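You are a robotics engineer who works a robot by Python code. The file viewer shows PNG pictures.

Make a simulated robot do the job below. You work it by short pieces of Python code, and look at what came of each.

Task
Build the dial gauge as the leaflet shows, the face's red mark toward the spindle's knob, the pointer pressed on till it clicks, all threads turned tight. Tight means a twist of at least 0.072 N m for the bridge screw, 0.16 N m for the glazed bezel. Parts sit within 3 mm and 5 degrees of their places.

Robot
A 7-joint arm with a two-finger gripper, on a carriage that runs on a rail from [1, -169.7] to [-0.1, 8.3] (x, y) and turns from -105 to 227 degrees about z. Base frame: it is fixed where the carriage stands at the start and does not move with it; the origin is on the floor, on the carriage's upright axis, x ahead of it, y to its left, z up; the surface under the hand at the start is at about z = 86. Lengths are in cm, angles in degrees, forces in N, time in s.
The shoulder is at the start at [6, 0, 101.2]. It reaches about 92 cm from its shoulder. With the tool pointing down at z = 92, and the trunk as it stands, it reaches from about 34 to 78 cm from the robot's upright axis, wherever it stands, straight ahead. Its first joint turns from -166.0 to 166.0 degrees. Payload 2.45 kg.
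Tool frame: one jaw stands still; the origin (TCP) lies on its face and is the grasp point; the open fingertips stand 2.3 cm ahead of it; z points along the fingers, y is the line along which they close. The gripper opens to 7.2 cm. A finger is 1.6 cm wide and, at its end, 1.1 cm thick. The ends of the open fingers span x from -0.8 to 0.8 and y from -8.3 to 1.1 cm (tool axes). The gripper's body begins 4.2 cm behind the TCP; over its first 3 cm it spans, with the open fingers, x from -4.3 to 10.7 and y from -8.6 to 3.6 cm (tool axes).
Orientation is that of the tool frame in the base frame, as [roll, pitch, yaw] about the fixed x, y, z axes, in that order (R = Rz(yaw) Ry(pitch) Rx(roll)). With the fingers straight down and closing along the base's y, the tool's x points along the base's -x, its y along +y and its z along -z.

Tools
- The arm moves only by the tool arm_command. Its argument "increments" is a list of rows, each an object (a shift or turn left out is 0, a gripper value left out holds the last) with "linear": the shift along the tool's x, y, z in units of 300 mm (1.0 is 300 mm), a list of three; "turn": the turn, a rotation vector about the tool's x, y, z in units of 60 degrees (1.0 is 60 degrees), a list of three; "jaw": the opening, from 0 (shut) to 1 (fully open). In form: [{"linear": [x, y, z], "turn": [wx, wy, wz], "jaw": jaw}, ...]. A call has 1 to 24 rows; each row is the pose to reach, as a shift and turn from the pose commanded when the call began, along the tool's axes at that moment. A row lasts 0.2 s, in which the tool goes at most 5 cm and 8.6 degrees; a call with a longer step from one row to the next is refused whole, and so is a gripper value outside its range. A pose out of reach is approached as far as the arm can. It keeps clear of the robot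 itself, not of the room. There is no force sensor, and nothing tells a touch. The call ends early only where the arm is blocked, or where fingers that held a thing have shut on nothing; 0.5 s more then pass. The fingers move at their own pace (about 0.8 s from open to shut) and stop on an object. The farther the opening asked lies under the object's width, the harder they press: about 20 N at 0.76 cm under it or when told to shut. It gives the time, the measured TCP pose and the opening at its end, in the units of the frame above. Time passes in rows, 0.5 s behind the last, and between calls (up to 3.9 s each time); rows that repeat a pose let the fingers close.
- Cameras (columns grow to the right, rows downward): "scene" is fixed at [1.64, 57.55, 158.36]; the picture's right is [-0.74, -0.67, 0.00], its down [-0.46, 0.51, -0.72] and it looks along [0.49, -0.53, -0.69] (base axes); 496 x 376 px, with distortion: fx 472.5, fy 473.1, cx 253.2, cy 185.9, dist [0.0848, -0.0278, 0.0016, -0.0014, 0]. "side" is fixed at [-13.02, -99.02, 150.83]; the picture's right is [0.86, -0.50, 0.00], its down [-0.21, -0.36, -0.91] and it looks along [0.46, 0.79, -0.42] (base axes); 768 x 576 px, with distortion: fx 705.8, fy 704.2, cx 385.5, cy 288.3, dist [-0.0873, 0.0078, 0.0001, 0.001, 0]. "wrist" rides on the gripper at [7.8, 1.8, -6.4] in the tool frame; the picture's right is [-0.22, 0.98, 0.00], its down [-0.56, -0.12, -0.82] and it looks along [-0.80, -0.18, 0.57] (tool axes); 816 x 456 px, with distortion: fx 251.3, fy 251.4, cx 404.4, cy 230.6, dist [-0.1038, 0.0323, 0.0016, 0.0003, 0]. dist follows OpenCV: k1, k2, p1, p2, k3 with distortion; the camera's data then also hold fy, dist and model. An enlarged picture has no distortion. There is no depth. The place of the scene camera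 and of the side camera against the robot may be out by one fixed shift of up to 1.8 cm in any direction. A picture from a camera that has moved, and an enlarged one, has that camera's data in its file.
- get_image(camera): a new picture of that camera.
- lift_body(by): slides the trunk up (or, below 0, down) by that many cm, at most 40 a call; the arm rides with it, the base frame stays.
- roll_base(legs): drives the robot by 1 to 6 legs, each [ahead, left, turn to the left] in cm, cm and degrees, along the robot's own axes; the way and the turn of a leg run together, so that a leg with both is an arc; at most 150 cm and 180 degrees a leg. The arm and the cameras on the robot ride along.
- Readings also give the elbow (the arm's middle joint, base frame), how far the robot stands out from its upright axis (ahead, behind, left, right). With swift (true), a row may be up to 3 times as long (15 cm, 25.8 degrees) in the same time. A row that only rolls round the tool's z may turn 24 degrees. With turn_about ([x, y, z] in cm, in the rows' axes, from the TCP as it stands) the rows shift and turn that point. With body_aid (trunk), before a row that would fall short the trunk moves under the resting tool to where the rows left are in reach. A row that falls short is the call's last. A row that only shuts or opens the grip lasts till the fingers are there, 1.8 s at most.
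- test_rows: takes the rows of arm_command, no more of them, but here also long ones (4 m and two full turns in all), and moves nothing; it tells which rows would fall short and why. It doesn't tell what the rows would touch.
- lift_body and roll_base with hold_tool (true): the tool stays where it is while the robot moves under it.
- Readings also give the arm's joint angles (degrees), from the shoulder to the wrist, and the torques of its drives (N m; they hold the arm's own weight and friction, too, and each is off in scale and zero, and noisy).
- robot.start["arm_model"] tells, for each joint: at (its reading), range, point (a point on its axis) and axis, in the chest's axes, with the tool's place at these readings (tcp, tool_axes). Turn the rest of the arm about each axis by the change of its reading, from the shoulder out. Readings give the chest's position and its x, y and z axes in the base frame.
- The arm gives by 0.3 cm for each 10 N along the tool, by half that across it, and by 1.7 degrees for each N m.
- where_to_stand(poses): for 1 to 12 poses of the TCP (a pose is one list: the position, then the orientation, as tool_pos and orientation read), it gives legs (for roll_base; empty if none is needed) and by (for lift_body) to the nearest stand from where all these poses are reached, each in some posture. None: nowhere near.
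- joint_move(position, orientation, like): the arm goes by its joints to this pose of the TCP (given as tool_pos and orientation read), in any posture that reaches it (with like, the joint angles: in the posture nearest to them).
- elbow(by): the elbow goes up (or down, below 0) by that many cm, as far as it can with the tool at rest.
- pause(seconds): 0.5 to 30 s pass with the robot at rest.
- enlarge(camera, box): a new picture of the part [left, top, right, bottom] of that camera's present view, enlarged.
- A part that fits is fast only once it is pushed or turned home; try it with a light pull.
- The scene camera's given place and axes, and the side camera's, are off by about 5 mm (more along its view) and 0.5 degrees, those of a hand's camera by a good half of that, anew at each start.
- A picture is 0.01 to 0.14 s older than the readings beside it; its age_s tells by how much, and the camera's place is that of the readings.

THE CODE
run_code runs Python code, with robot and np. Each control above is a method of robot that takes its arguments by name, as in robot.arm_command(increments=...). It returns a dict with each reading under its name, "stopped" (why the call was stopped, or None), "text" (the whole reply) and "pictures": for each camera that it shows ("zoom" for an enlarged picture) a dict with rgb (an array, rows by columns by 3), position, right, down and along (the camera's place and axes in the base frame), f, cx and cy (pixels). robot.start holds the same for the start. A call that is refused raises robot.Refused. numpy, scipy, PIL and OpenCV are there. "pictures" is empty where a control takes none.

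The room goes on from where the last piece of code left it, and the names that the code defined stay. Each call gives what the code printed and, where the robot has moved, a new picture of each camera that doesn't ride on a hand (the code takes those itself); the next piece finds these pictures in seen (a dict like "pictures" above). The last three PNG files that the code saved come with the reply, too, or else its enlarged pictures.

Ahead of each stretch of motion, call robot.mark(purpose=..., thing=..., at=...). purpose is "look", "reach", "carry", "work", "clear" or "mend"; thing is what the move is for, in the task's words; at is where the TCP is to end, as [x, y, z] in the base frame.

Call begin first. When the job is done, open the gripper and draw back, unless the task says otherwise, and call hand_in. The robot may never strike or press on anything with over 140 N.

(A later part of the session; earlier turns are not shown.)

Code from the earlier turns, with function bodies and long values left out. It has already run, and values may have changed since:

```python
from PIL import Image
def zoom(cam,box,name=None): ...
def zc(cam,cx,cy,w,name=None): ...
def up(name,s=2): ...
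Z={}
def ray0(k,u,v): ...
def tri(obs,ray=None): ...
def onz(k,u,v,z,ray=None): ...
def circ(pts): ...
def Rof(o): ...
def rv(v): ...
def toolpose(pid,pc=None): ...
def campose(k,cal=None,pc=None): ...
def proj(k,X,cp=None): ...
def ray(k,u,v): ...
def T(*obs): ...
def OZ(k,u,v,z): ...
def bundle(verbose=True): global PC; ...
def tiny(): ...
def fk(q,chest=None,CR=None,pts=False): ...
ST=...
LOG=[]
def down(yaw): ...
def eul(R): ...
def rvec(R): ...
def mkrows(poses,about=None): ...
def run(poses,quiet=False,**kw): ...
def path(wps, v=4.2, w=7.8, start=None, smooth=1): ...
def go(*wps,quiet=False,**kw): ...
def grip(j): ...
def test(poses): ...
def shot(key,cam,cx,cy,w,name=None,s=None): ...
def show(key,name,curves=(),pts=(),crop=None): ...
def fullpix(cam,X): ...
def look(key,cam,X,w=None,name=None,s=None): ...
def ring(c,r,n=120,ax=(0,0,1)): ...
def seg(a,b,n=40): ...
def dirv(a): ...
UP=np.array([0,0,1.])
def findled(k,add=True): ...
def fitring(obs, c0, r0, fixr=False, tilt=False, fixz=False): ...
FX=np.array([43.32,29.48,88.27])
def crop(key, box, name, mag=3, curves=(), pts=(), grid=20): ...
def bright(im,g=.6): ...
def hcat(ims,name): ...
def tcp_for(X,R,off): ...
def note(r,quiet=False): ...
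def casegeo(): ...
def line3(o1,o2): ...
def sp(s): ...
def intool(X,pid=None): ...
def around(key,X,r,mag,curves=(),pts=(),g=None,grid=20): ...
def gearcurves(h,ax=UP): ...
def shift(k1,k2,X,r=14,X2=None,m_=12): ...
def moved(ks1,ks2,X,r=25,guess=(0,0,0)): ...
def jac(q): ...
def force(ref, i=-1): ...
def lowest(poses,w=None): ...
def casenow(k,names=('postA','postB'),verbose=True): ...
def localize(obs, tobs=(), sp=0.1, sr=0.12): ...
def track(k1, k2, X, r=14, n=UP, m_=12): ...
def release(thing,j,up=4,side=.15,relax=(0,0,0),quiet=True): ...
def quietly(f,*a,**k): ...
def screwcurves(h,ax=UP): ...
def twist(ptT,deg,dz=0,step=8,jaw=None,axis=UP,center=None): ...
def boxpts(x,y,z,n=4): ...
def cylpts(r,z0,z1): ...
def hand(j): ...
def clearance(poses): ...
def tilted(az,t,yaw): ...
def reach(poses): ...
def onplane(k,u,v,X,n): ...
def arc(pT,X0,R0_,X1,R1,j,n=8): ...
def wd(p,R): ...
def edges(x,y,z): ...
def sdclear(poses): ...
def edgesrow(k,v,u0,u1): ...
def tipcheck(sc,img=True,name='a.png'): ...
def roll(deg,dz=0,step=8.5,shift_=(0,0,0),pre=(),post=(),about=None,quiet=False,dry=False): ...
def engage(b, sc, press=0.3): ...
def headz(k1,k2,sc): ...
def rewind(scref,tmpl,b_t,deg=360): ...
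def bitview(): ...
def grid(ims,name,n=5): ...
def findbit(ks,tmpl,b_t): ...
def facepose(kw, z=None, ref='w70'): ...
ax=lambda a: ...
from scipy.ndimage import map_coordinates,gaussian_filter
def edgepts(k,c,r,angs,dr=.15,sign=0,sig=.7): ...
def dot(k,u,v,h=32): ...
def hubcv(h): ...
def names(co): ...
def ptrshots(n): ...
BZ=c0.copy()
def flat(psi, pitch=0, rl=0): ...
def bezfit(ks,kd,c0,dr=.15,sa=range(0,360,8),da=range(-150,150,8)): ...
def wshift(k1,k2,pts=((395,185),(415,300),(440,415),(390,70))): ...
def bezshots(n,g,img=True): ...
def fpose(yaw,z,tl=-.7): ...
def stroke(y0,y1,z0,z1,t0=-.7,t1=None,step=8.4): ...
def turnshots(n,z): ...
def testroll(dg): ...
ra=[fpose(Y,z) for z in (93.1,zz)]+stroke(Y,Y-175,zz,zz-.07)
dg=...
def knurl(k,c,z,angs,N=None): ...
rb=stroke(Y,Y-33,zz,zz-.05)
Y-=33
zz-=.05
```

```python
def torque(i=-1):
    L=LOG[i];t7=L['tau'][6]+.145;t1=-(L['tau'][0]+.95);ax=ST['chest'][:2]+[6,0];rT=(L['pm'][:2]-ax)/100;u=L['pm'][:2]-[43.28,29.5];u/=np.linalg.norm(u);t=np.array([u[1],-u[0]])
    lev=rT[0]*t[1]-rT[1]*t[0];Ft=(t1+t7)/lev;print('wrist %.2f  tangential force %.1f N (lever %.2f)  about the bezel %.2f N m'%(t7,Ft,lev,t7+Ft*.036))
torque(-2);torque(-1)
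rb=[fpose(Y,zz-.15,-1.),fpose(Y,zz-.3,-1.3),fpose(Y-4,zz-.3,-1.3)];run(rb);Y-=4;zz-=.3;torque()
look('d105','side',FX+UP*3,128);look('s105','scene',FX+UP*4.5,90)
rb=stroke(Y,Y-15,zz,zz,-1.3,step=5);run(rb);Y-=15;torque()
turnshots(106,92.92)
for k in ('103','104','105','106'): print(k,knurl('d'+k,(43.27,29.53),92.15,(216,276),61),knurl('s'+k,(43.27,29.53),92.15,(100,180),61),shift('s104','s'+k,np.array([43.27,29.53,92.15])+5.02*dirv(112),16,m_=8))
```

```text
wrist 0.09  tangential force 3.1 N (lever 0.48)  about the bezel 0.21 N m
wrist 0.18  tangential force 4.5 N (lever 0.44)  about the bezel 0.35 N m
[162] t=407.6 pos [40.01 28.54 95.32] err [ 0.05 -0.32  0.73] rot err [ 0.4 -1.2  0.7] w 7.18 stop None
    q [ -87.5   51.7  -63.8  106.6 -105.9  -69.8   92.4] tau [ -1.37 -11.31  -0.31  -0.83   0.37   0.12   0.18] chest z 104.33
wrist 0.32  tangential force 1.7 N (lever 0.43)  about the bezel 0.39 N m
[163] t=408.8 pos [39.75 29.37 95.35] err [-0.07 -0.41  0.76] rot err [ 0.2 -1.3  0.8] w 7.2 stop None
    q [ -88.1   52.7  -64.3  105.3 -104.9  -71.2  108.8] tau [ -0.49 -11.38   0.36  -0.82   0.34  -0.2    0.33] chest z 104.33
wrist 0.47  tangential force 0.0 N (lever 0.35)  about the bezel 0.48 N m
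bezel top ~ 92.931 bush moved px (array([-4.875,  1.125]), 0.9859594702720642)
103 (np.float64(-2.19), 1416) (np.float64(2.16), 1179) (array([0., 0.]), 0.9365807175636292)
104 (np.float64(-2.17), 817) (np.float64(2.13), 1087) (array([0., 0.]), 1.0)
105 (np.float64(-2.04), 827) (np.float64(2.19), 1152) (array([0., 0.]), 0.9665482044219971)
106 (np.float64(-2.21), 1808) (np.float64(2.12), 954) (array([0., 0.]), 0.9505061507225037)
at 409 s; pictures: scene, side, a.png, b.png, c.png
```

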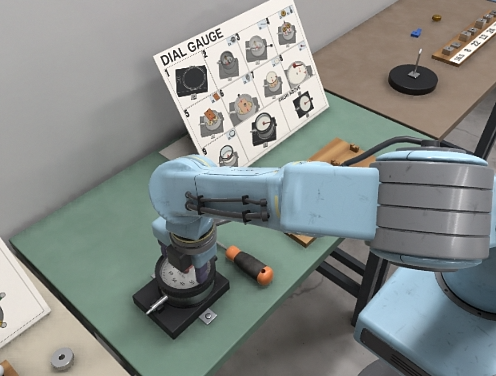

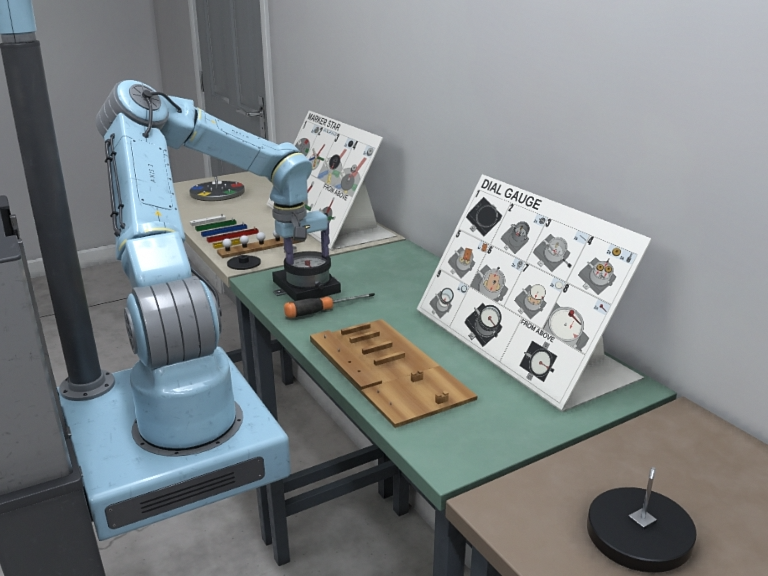

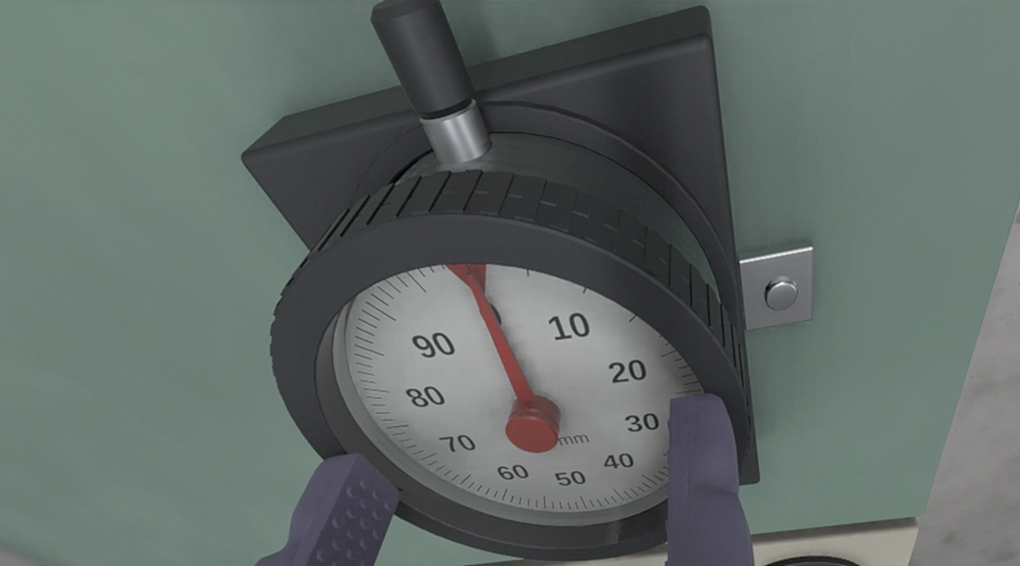

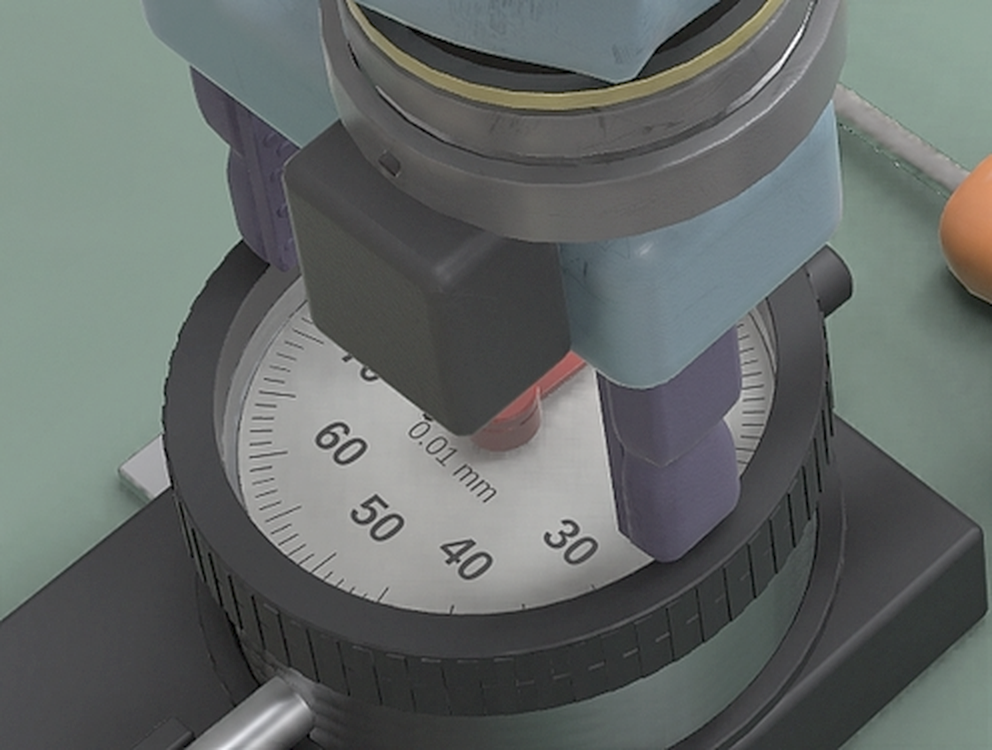

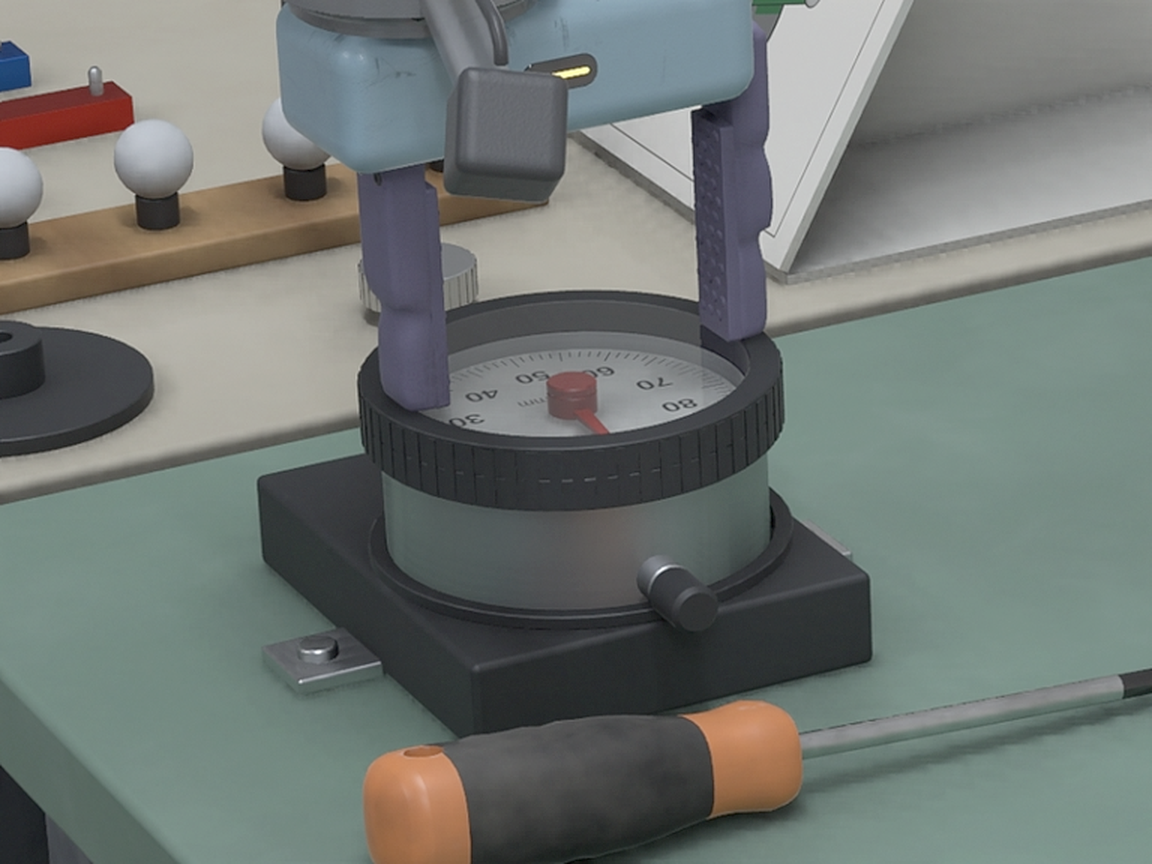

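```python
for i,L in enumerate(LOG):
    if 78<=L['pid']<=116:
        dq=L['q'][6]-LOG[i-1]['q'][6]
        print(L['pid'],'dq7 %.0f'%dq,'z %.2f'%L['pm'][2],'cz %.2f'%L['cp'][2],'tau7 %.2f'%(L['tau'][6]+.145),'roterr %.1f'%rvec(L['Rm']@L['cR'].T)[2],'w',L['w'])
shot('w106z','wrist',*fullpix('wrist',np.array([43.27,29.52,92.2])+4.2*dirv(75)),136);bright(show('w106z',None),.55).save('a.png')
bright(crop('d106',(460,270,700,380),None,5),.55).save('b.png')
x=bezfit('s106','d106',np.array([43.26,29.52,92.93]),dr=.1,sa=range(20,160,4),da=range(-150,150,5))
```

```text
78 dq7 -171 z 111.07 cz 111.20 tau7 0.01 roterr 0.1 w 3.24
79 dq7 1 z 110.60 cz 110.45 tau7 -0.07 roterr 0.0 w 3.24
80 dq7 172 z 110.45 cz 110.41 tau7 0.00 roterr -0.2 w 3.24
81 dq7 148 z 110.49 cz 110.38 tau7 -0.09 roterr -0.3 w 3.24
82 dq7 -149 z 111.01 cz 111.10 tau7 0.03 roterr 0.1 w 3.24
83 dq7 -172 z 111.01 cz 111.10 tau7 0.05 roterr -0.2 w 3.24
84 dq7 1 z 110.38 cz 110.37 tau7 0.04 roterr -0.3 w 3.24
85 dq7 172 z 110.37 cz 110.33 tau7 0.00 roterr -0.2 w 3.24
86 dq7 148 z 110.45 cz 110.30 tau7 -0.05 roterr -0.2 w 3.22
87 dq7 -149 z 110.88 cz 111.02 tau7 -0.03 roterr 0.3 w 3.22
88 dq7 -172 z 111.01 cz 111.02 tau7 0.02 roterr 0.1 w 3.22
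89 dq7 1 z 110.35 cz 110.07 tau7 0.08 roterr 0.2 w 3.22
90 dq7 105 z 110.39 cz 110.05 tau7 0.10 roterr 0.5 w 3.22
91 dq7 38 z 110.37 cz 110.04 tau7 0.41 roterr 0.9 w 3.22
92 dq7 -79 z 111.34 cz 111.37 tau7 0.03 roterr 0.2 w 3.22
93 dq7 1 z 110.69 cz 110.48 tau7 0.06 roterr 0.1 w 3.22
94 dq7 137 z 110.64 cz 110.45 tau7 -0.02 roterr 0.1 w 3.22
95 dq7 127 z 110.61 cz 110.42 tau7 -0.02 roterr 0.3 w 3.22
96 dq7 -150 z 111.02 cz 111.14 tau7 0.05 roterr -0.0 w 3.22
97 dq7 -172 z 111.11 cz 111.14 tau7 0.02 roterr 0.0 w 3.22
98 dq7 1 z 110.64 cz 110.44 tau7 -0.03 roterr -0.2 w 3.22
99 dq7 171 z 110.61 cz 110.41 tau7 0.01 roterr 0.3 w 3.22
100 dq7 150 z 110.55 cz 110.37 tau7 0.00 roterr 0.2 w 3.22
101 dq7 -150 z 110.99 cz 111.09 tau7 0.02 roterr 0.1 w 3.22
102 dq7 -172 z 111.09 cz 111.09 tau7 0.05 roterr 0.2 w 3.22
103 dq7 1 z 110.65 cz 110.38 tau7 0.03 roterr -0.1 w 3.22
104 dq7 171 z 110.55 cz 110.34 tau7 0.03 roterr 0.4 w 3.22
105 dq7 150 z 110.53 cz 110.31 tau7 -0.05 roterr 0.1 w 3.22
106 dq7 -150 z 110.92 cz 111.03 tau7 0.04 roterr -0.1 w 3.22
107 dq7 -173 z 111.10 cz 111.03 tau7 0.02 roterr 0.2 w 3.22
108 dq7 0 z 110.46 cz 110.26 tau7 0.03 roterr 0.0 w 3.22
109 dq7 185 z 110.41 cz 110.22 tau7 -0.01 roterr 0.5 w 3.22
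110 dq7 86 z 110.51 cz 110.20 tau7 -0.01 roterr 0.3 w 3.22
111 dq7 50 z 110.49 cz 110.19 tau7 0.00 roterr 0.2 w 3.22
112 dq7 -149 z 110.71 cz 110.91 tau7 0.04 roterr 0.1 w 3.22
113 dq7 -172 z 110.83 cz 110.91 tau7 0.02 roterr -0.0 w 3.22
114 dq7 1 z 110.37 cz 110.10 tau7 0.05 roterr 0.0 w 3.22
115 dq7 88 z 110.39 cz 110.08 tau7 0.34 roterr 0.7 w 3.22
116 dq7 16 z 107.30 cz 107.27 tau7 0.06 roterr 0.1 w 3.22
ring [43.238 29.564 92.948  4.247 -0.003 -0.003] rms 0.015
at 409 s; pictures: a.png, b.png
```

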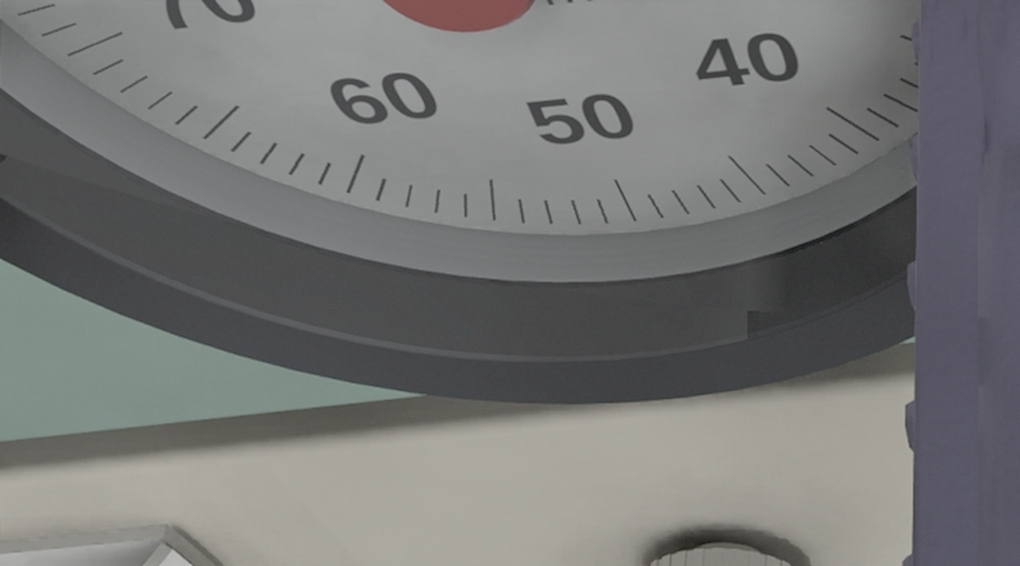

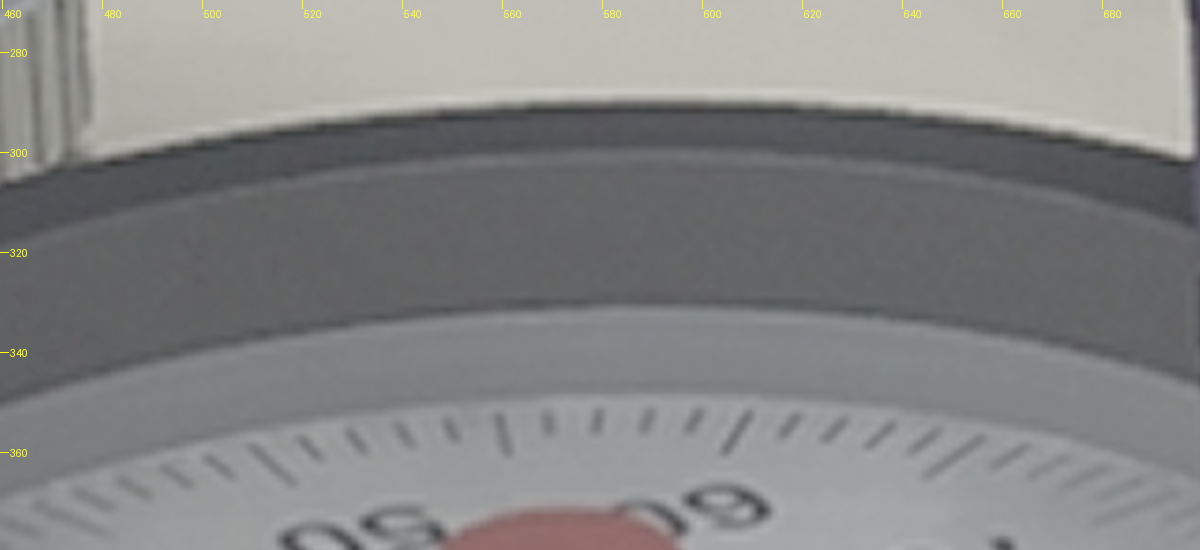

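```python
p=ST['p'];R=ST['R']
rows=[(p+UP*.5,R,None),(p+UP*1.1,R,None)]+path([(p+[0,0,5],R,None,2.5),(p+[-2,-8,15],down(Y),None,3.5)],start=(p+UP*1.1,R,7.2))
if reach(rows):
    robot.mark(purpose='clear',thing='glazed bezel',at=rows[-1][0].tolist());run(rows)
look('s107','scene',FX+UP*4.5,90);look('d107','side',FX+UP*3,128);look('s107w','scene',[43.3,28,89.3],170)
x=bezfit('s107','d107',np.array([43.26,29.55,92.94]),dr=.1,sa=range(0,360,5),da=range(0,360,5))
print(knurl('s107',(43.27,29.53),92.15,(100,180),61))
show('s107','a.png');show('d107','b.png');show('s107w','c.png')
```

```text
9 every row is in reach
[164] t=411.2 pos [ 37.72  21.54 109.51] err [-0.1  -0.24 -0.08] rot err [ 0.1  0.1 -0.4] w 7.2 stop None
    q [ -97.8   36.3  -80.8  109.6 -117.8  -81.6  115.6] tau [ -0.76 -11.21  -4.1   -6.8   -0.13   0.23  -0.11] chest z 104.25
ring [43.248 29.553 92.959  4.249 -0.003 -0.002] rms 0.015
(np.float64(2.2), 1353)
at 411 s; pictures: scene, side, a.png, b.png, c.png
```

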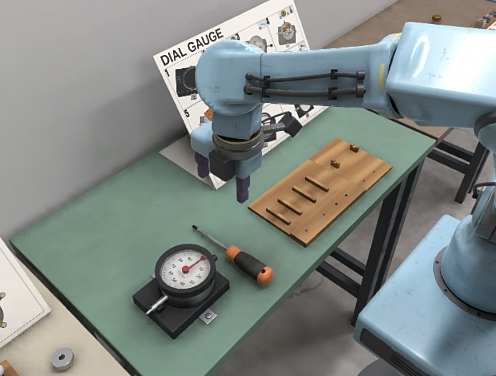

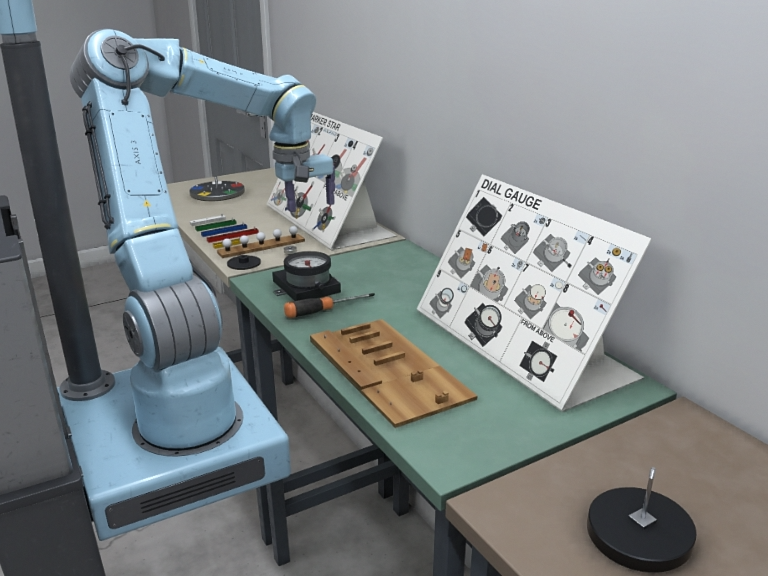

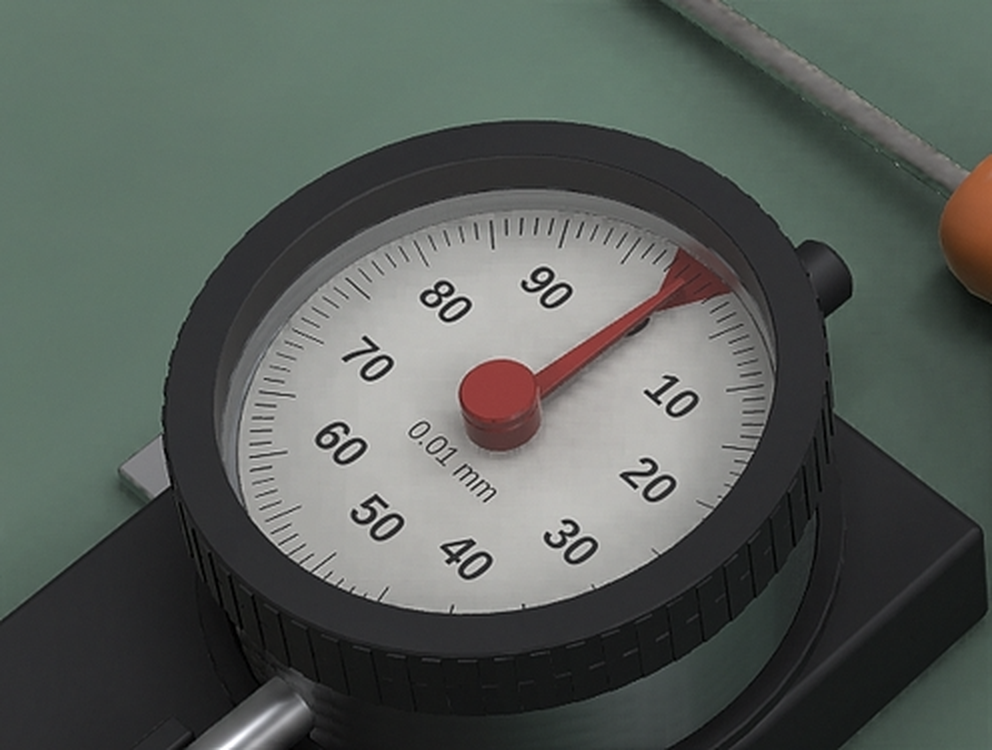

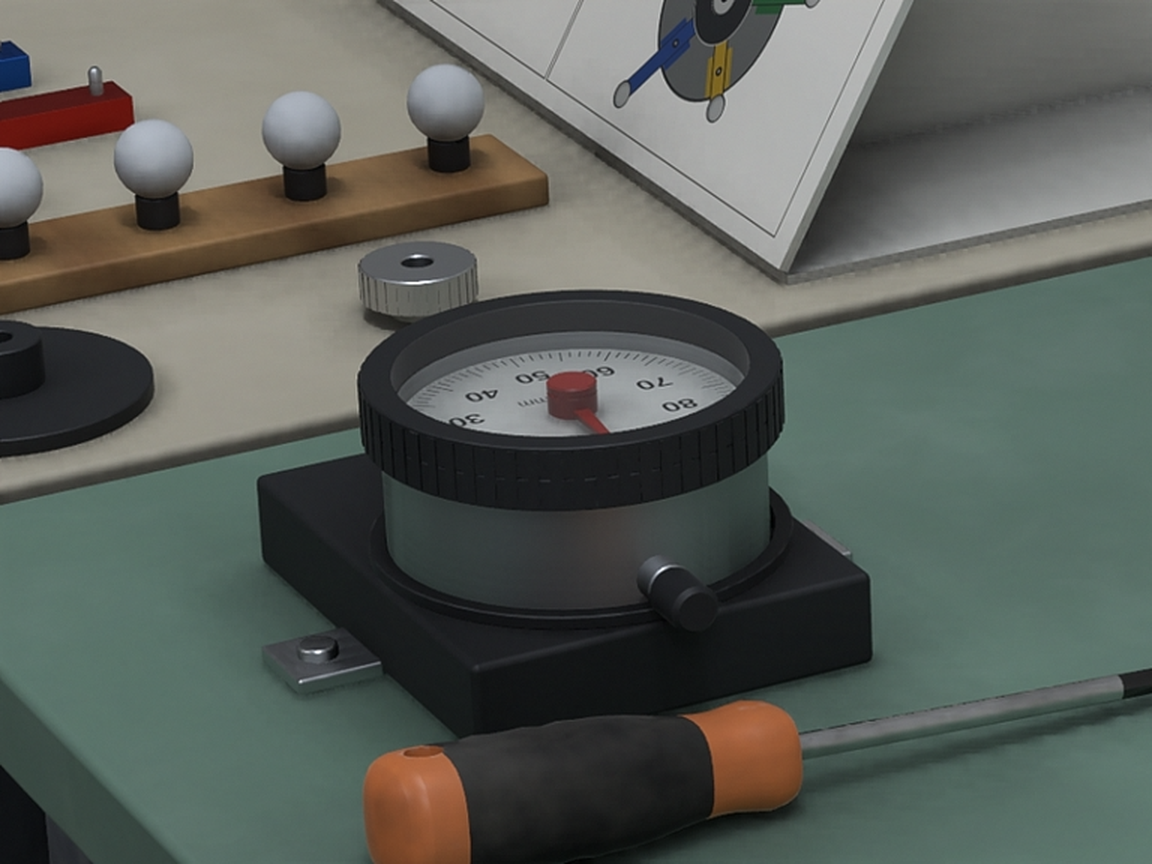

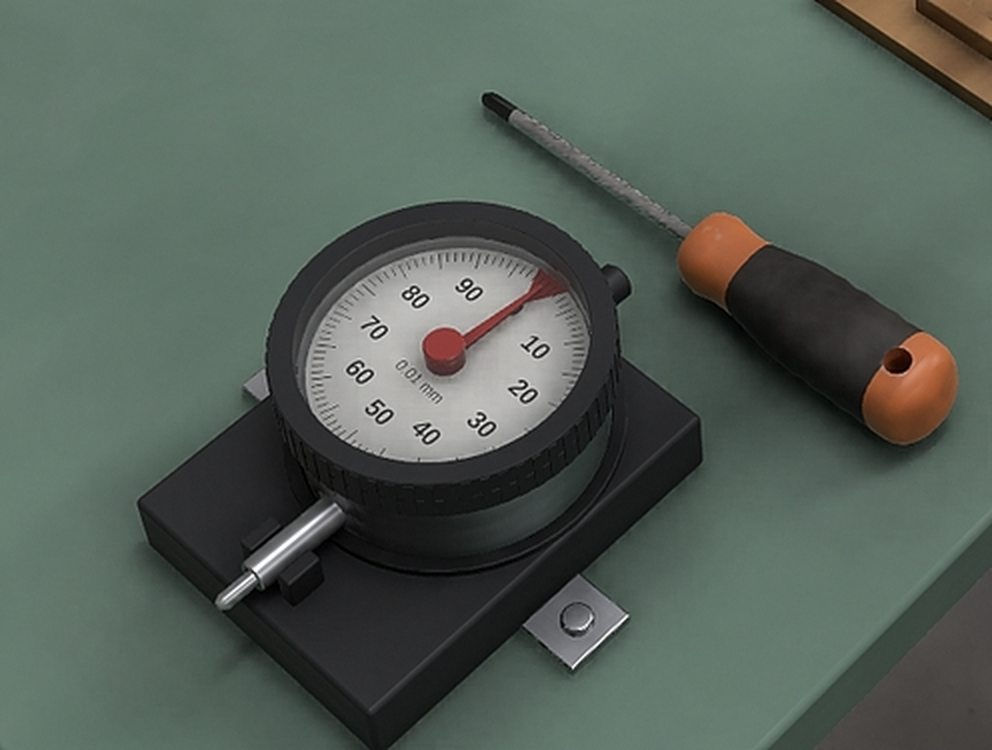

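```python
C_=x[:3]
az=lambda X:np.degrees(np.arctan2(*(X-C_)[[1,0]]))%360
print('face zero',[round((az(OZ('s107',*uv,91.77))+3.6*n)%360,1) for n,uv in ((10,(672,396)),(20,(647,480)),(30,(570,542)),(50,(377,519)),(70,(367,360)),(80,(445,301)),(90,(546,288)))])
print('knob',az(OZ('d107',698,612,89.3)),'spindle tip',OZ('s107w',220,606,89.3),(az(OZ('s107w',220,606,89.3))+180)%360,'before',OZ('s74s',234,596,89.3))
print('needle',az(OZ('s107',640,313,92.02)))
ims=[]
for cam in ('scene','side'):
    a=robot.start['pictures'][cam]['rgb'];b=robot.get_image(camera=cam)['pictures'][cam]['rgb']
    Image.fromarray(np.hstack([a,b])).save('a.png' if cam=='scene' else 'b.png')
```

```text
face zero [np.float64(268.7), np.float64(268.9), np.float64(269.3), np.float64(268.3), np.float64(266.6), np.float64(266.7), np.float64(267.1)]
knob 268.87233225217915 spindle tip [43.231 38.329 89.3  ] 270.114043870443 before [43.177 38.373 89.3  ]
needle 265.8249916972244
at 411 s; pictures: a.png, b.png
```

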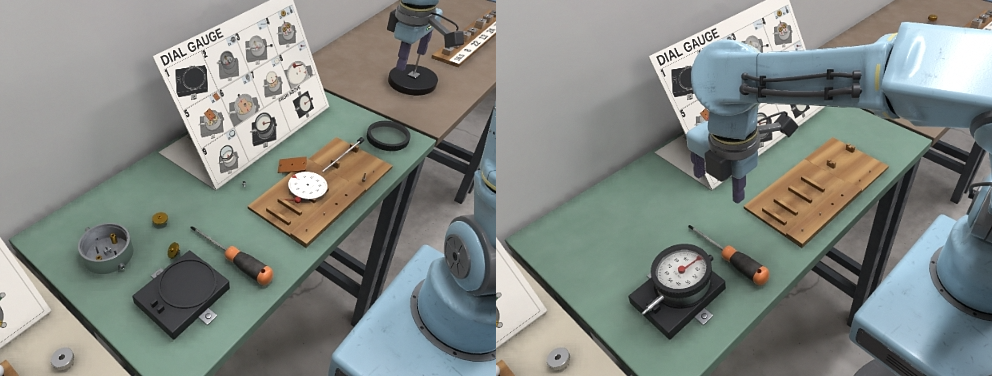

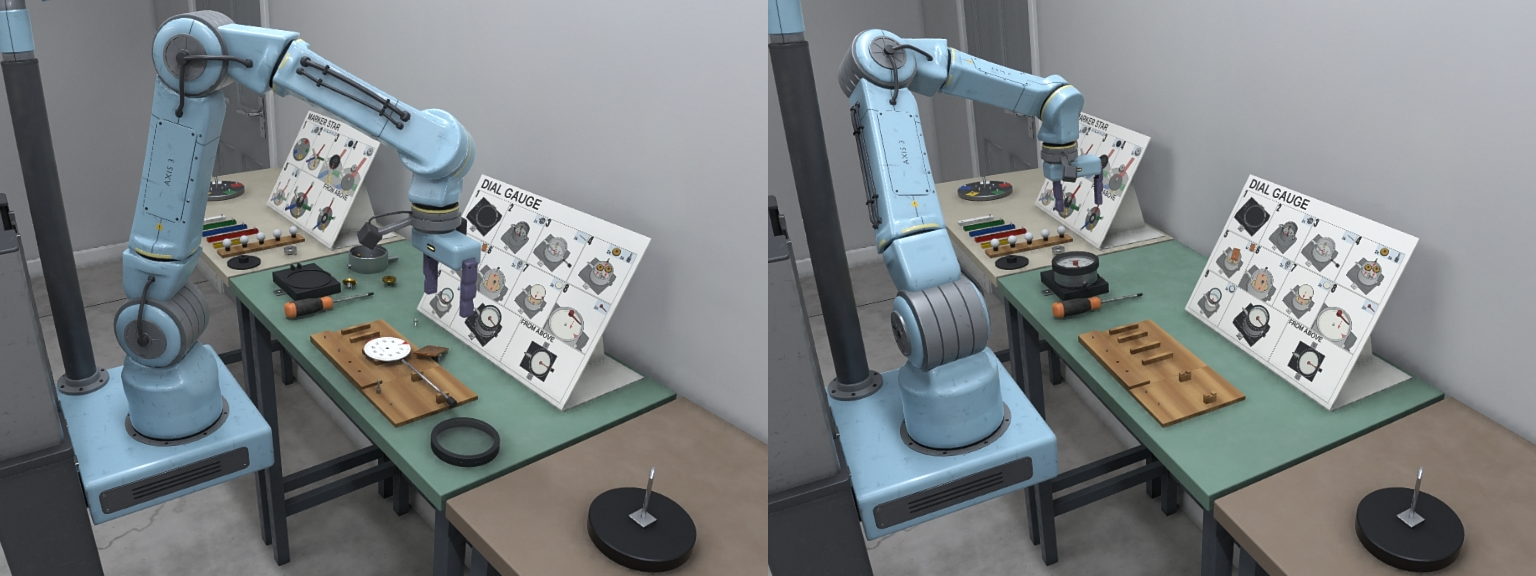

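Request:
hand_in()

```text
Handed in.
```

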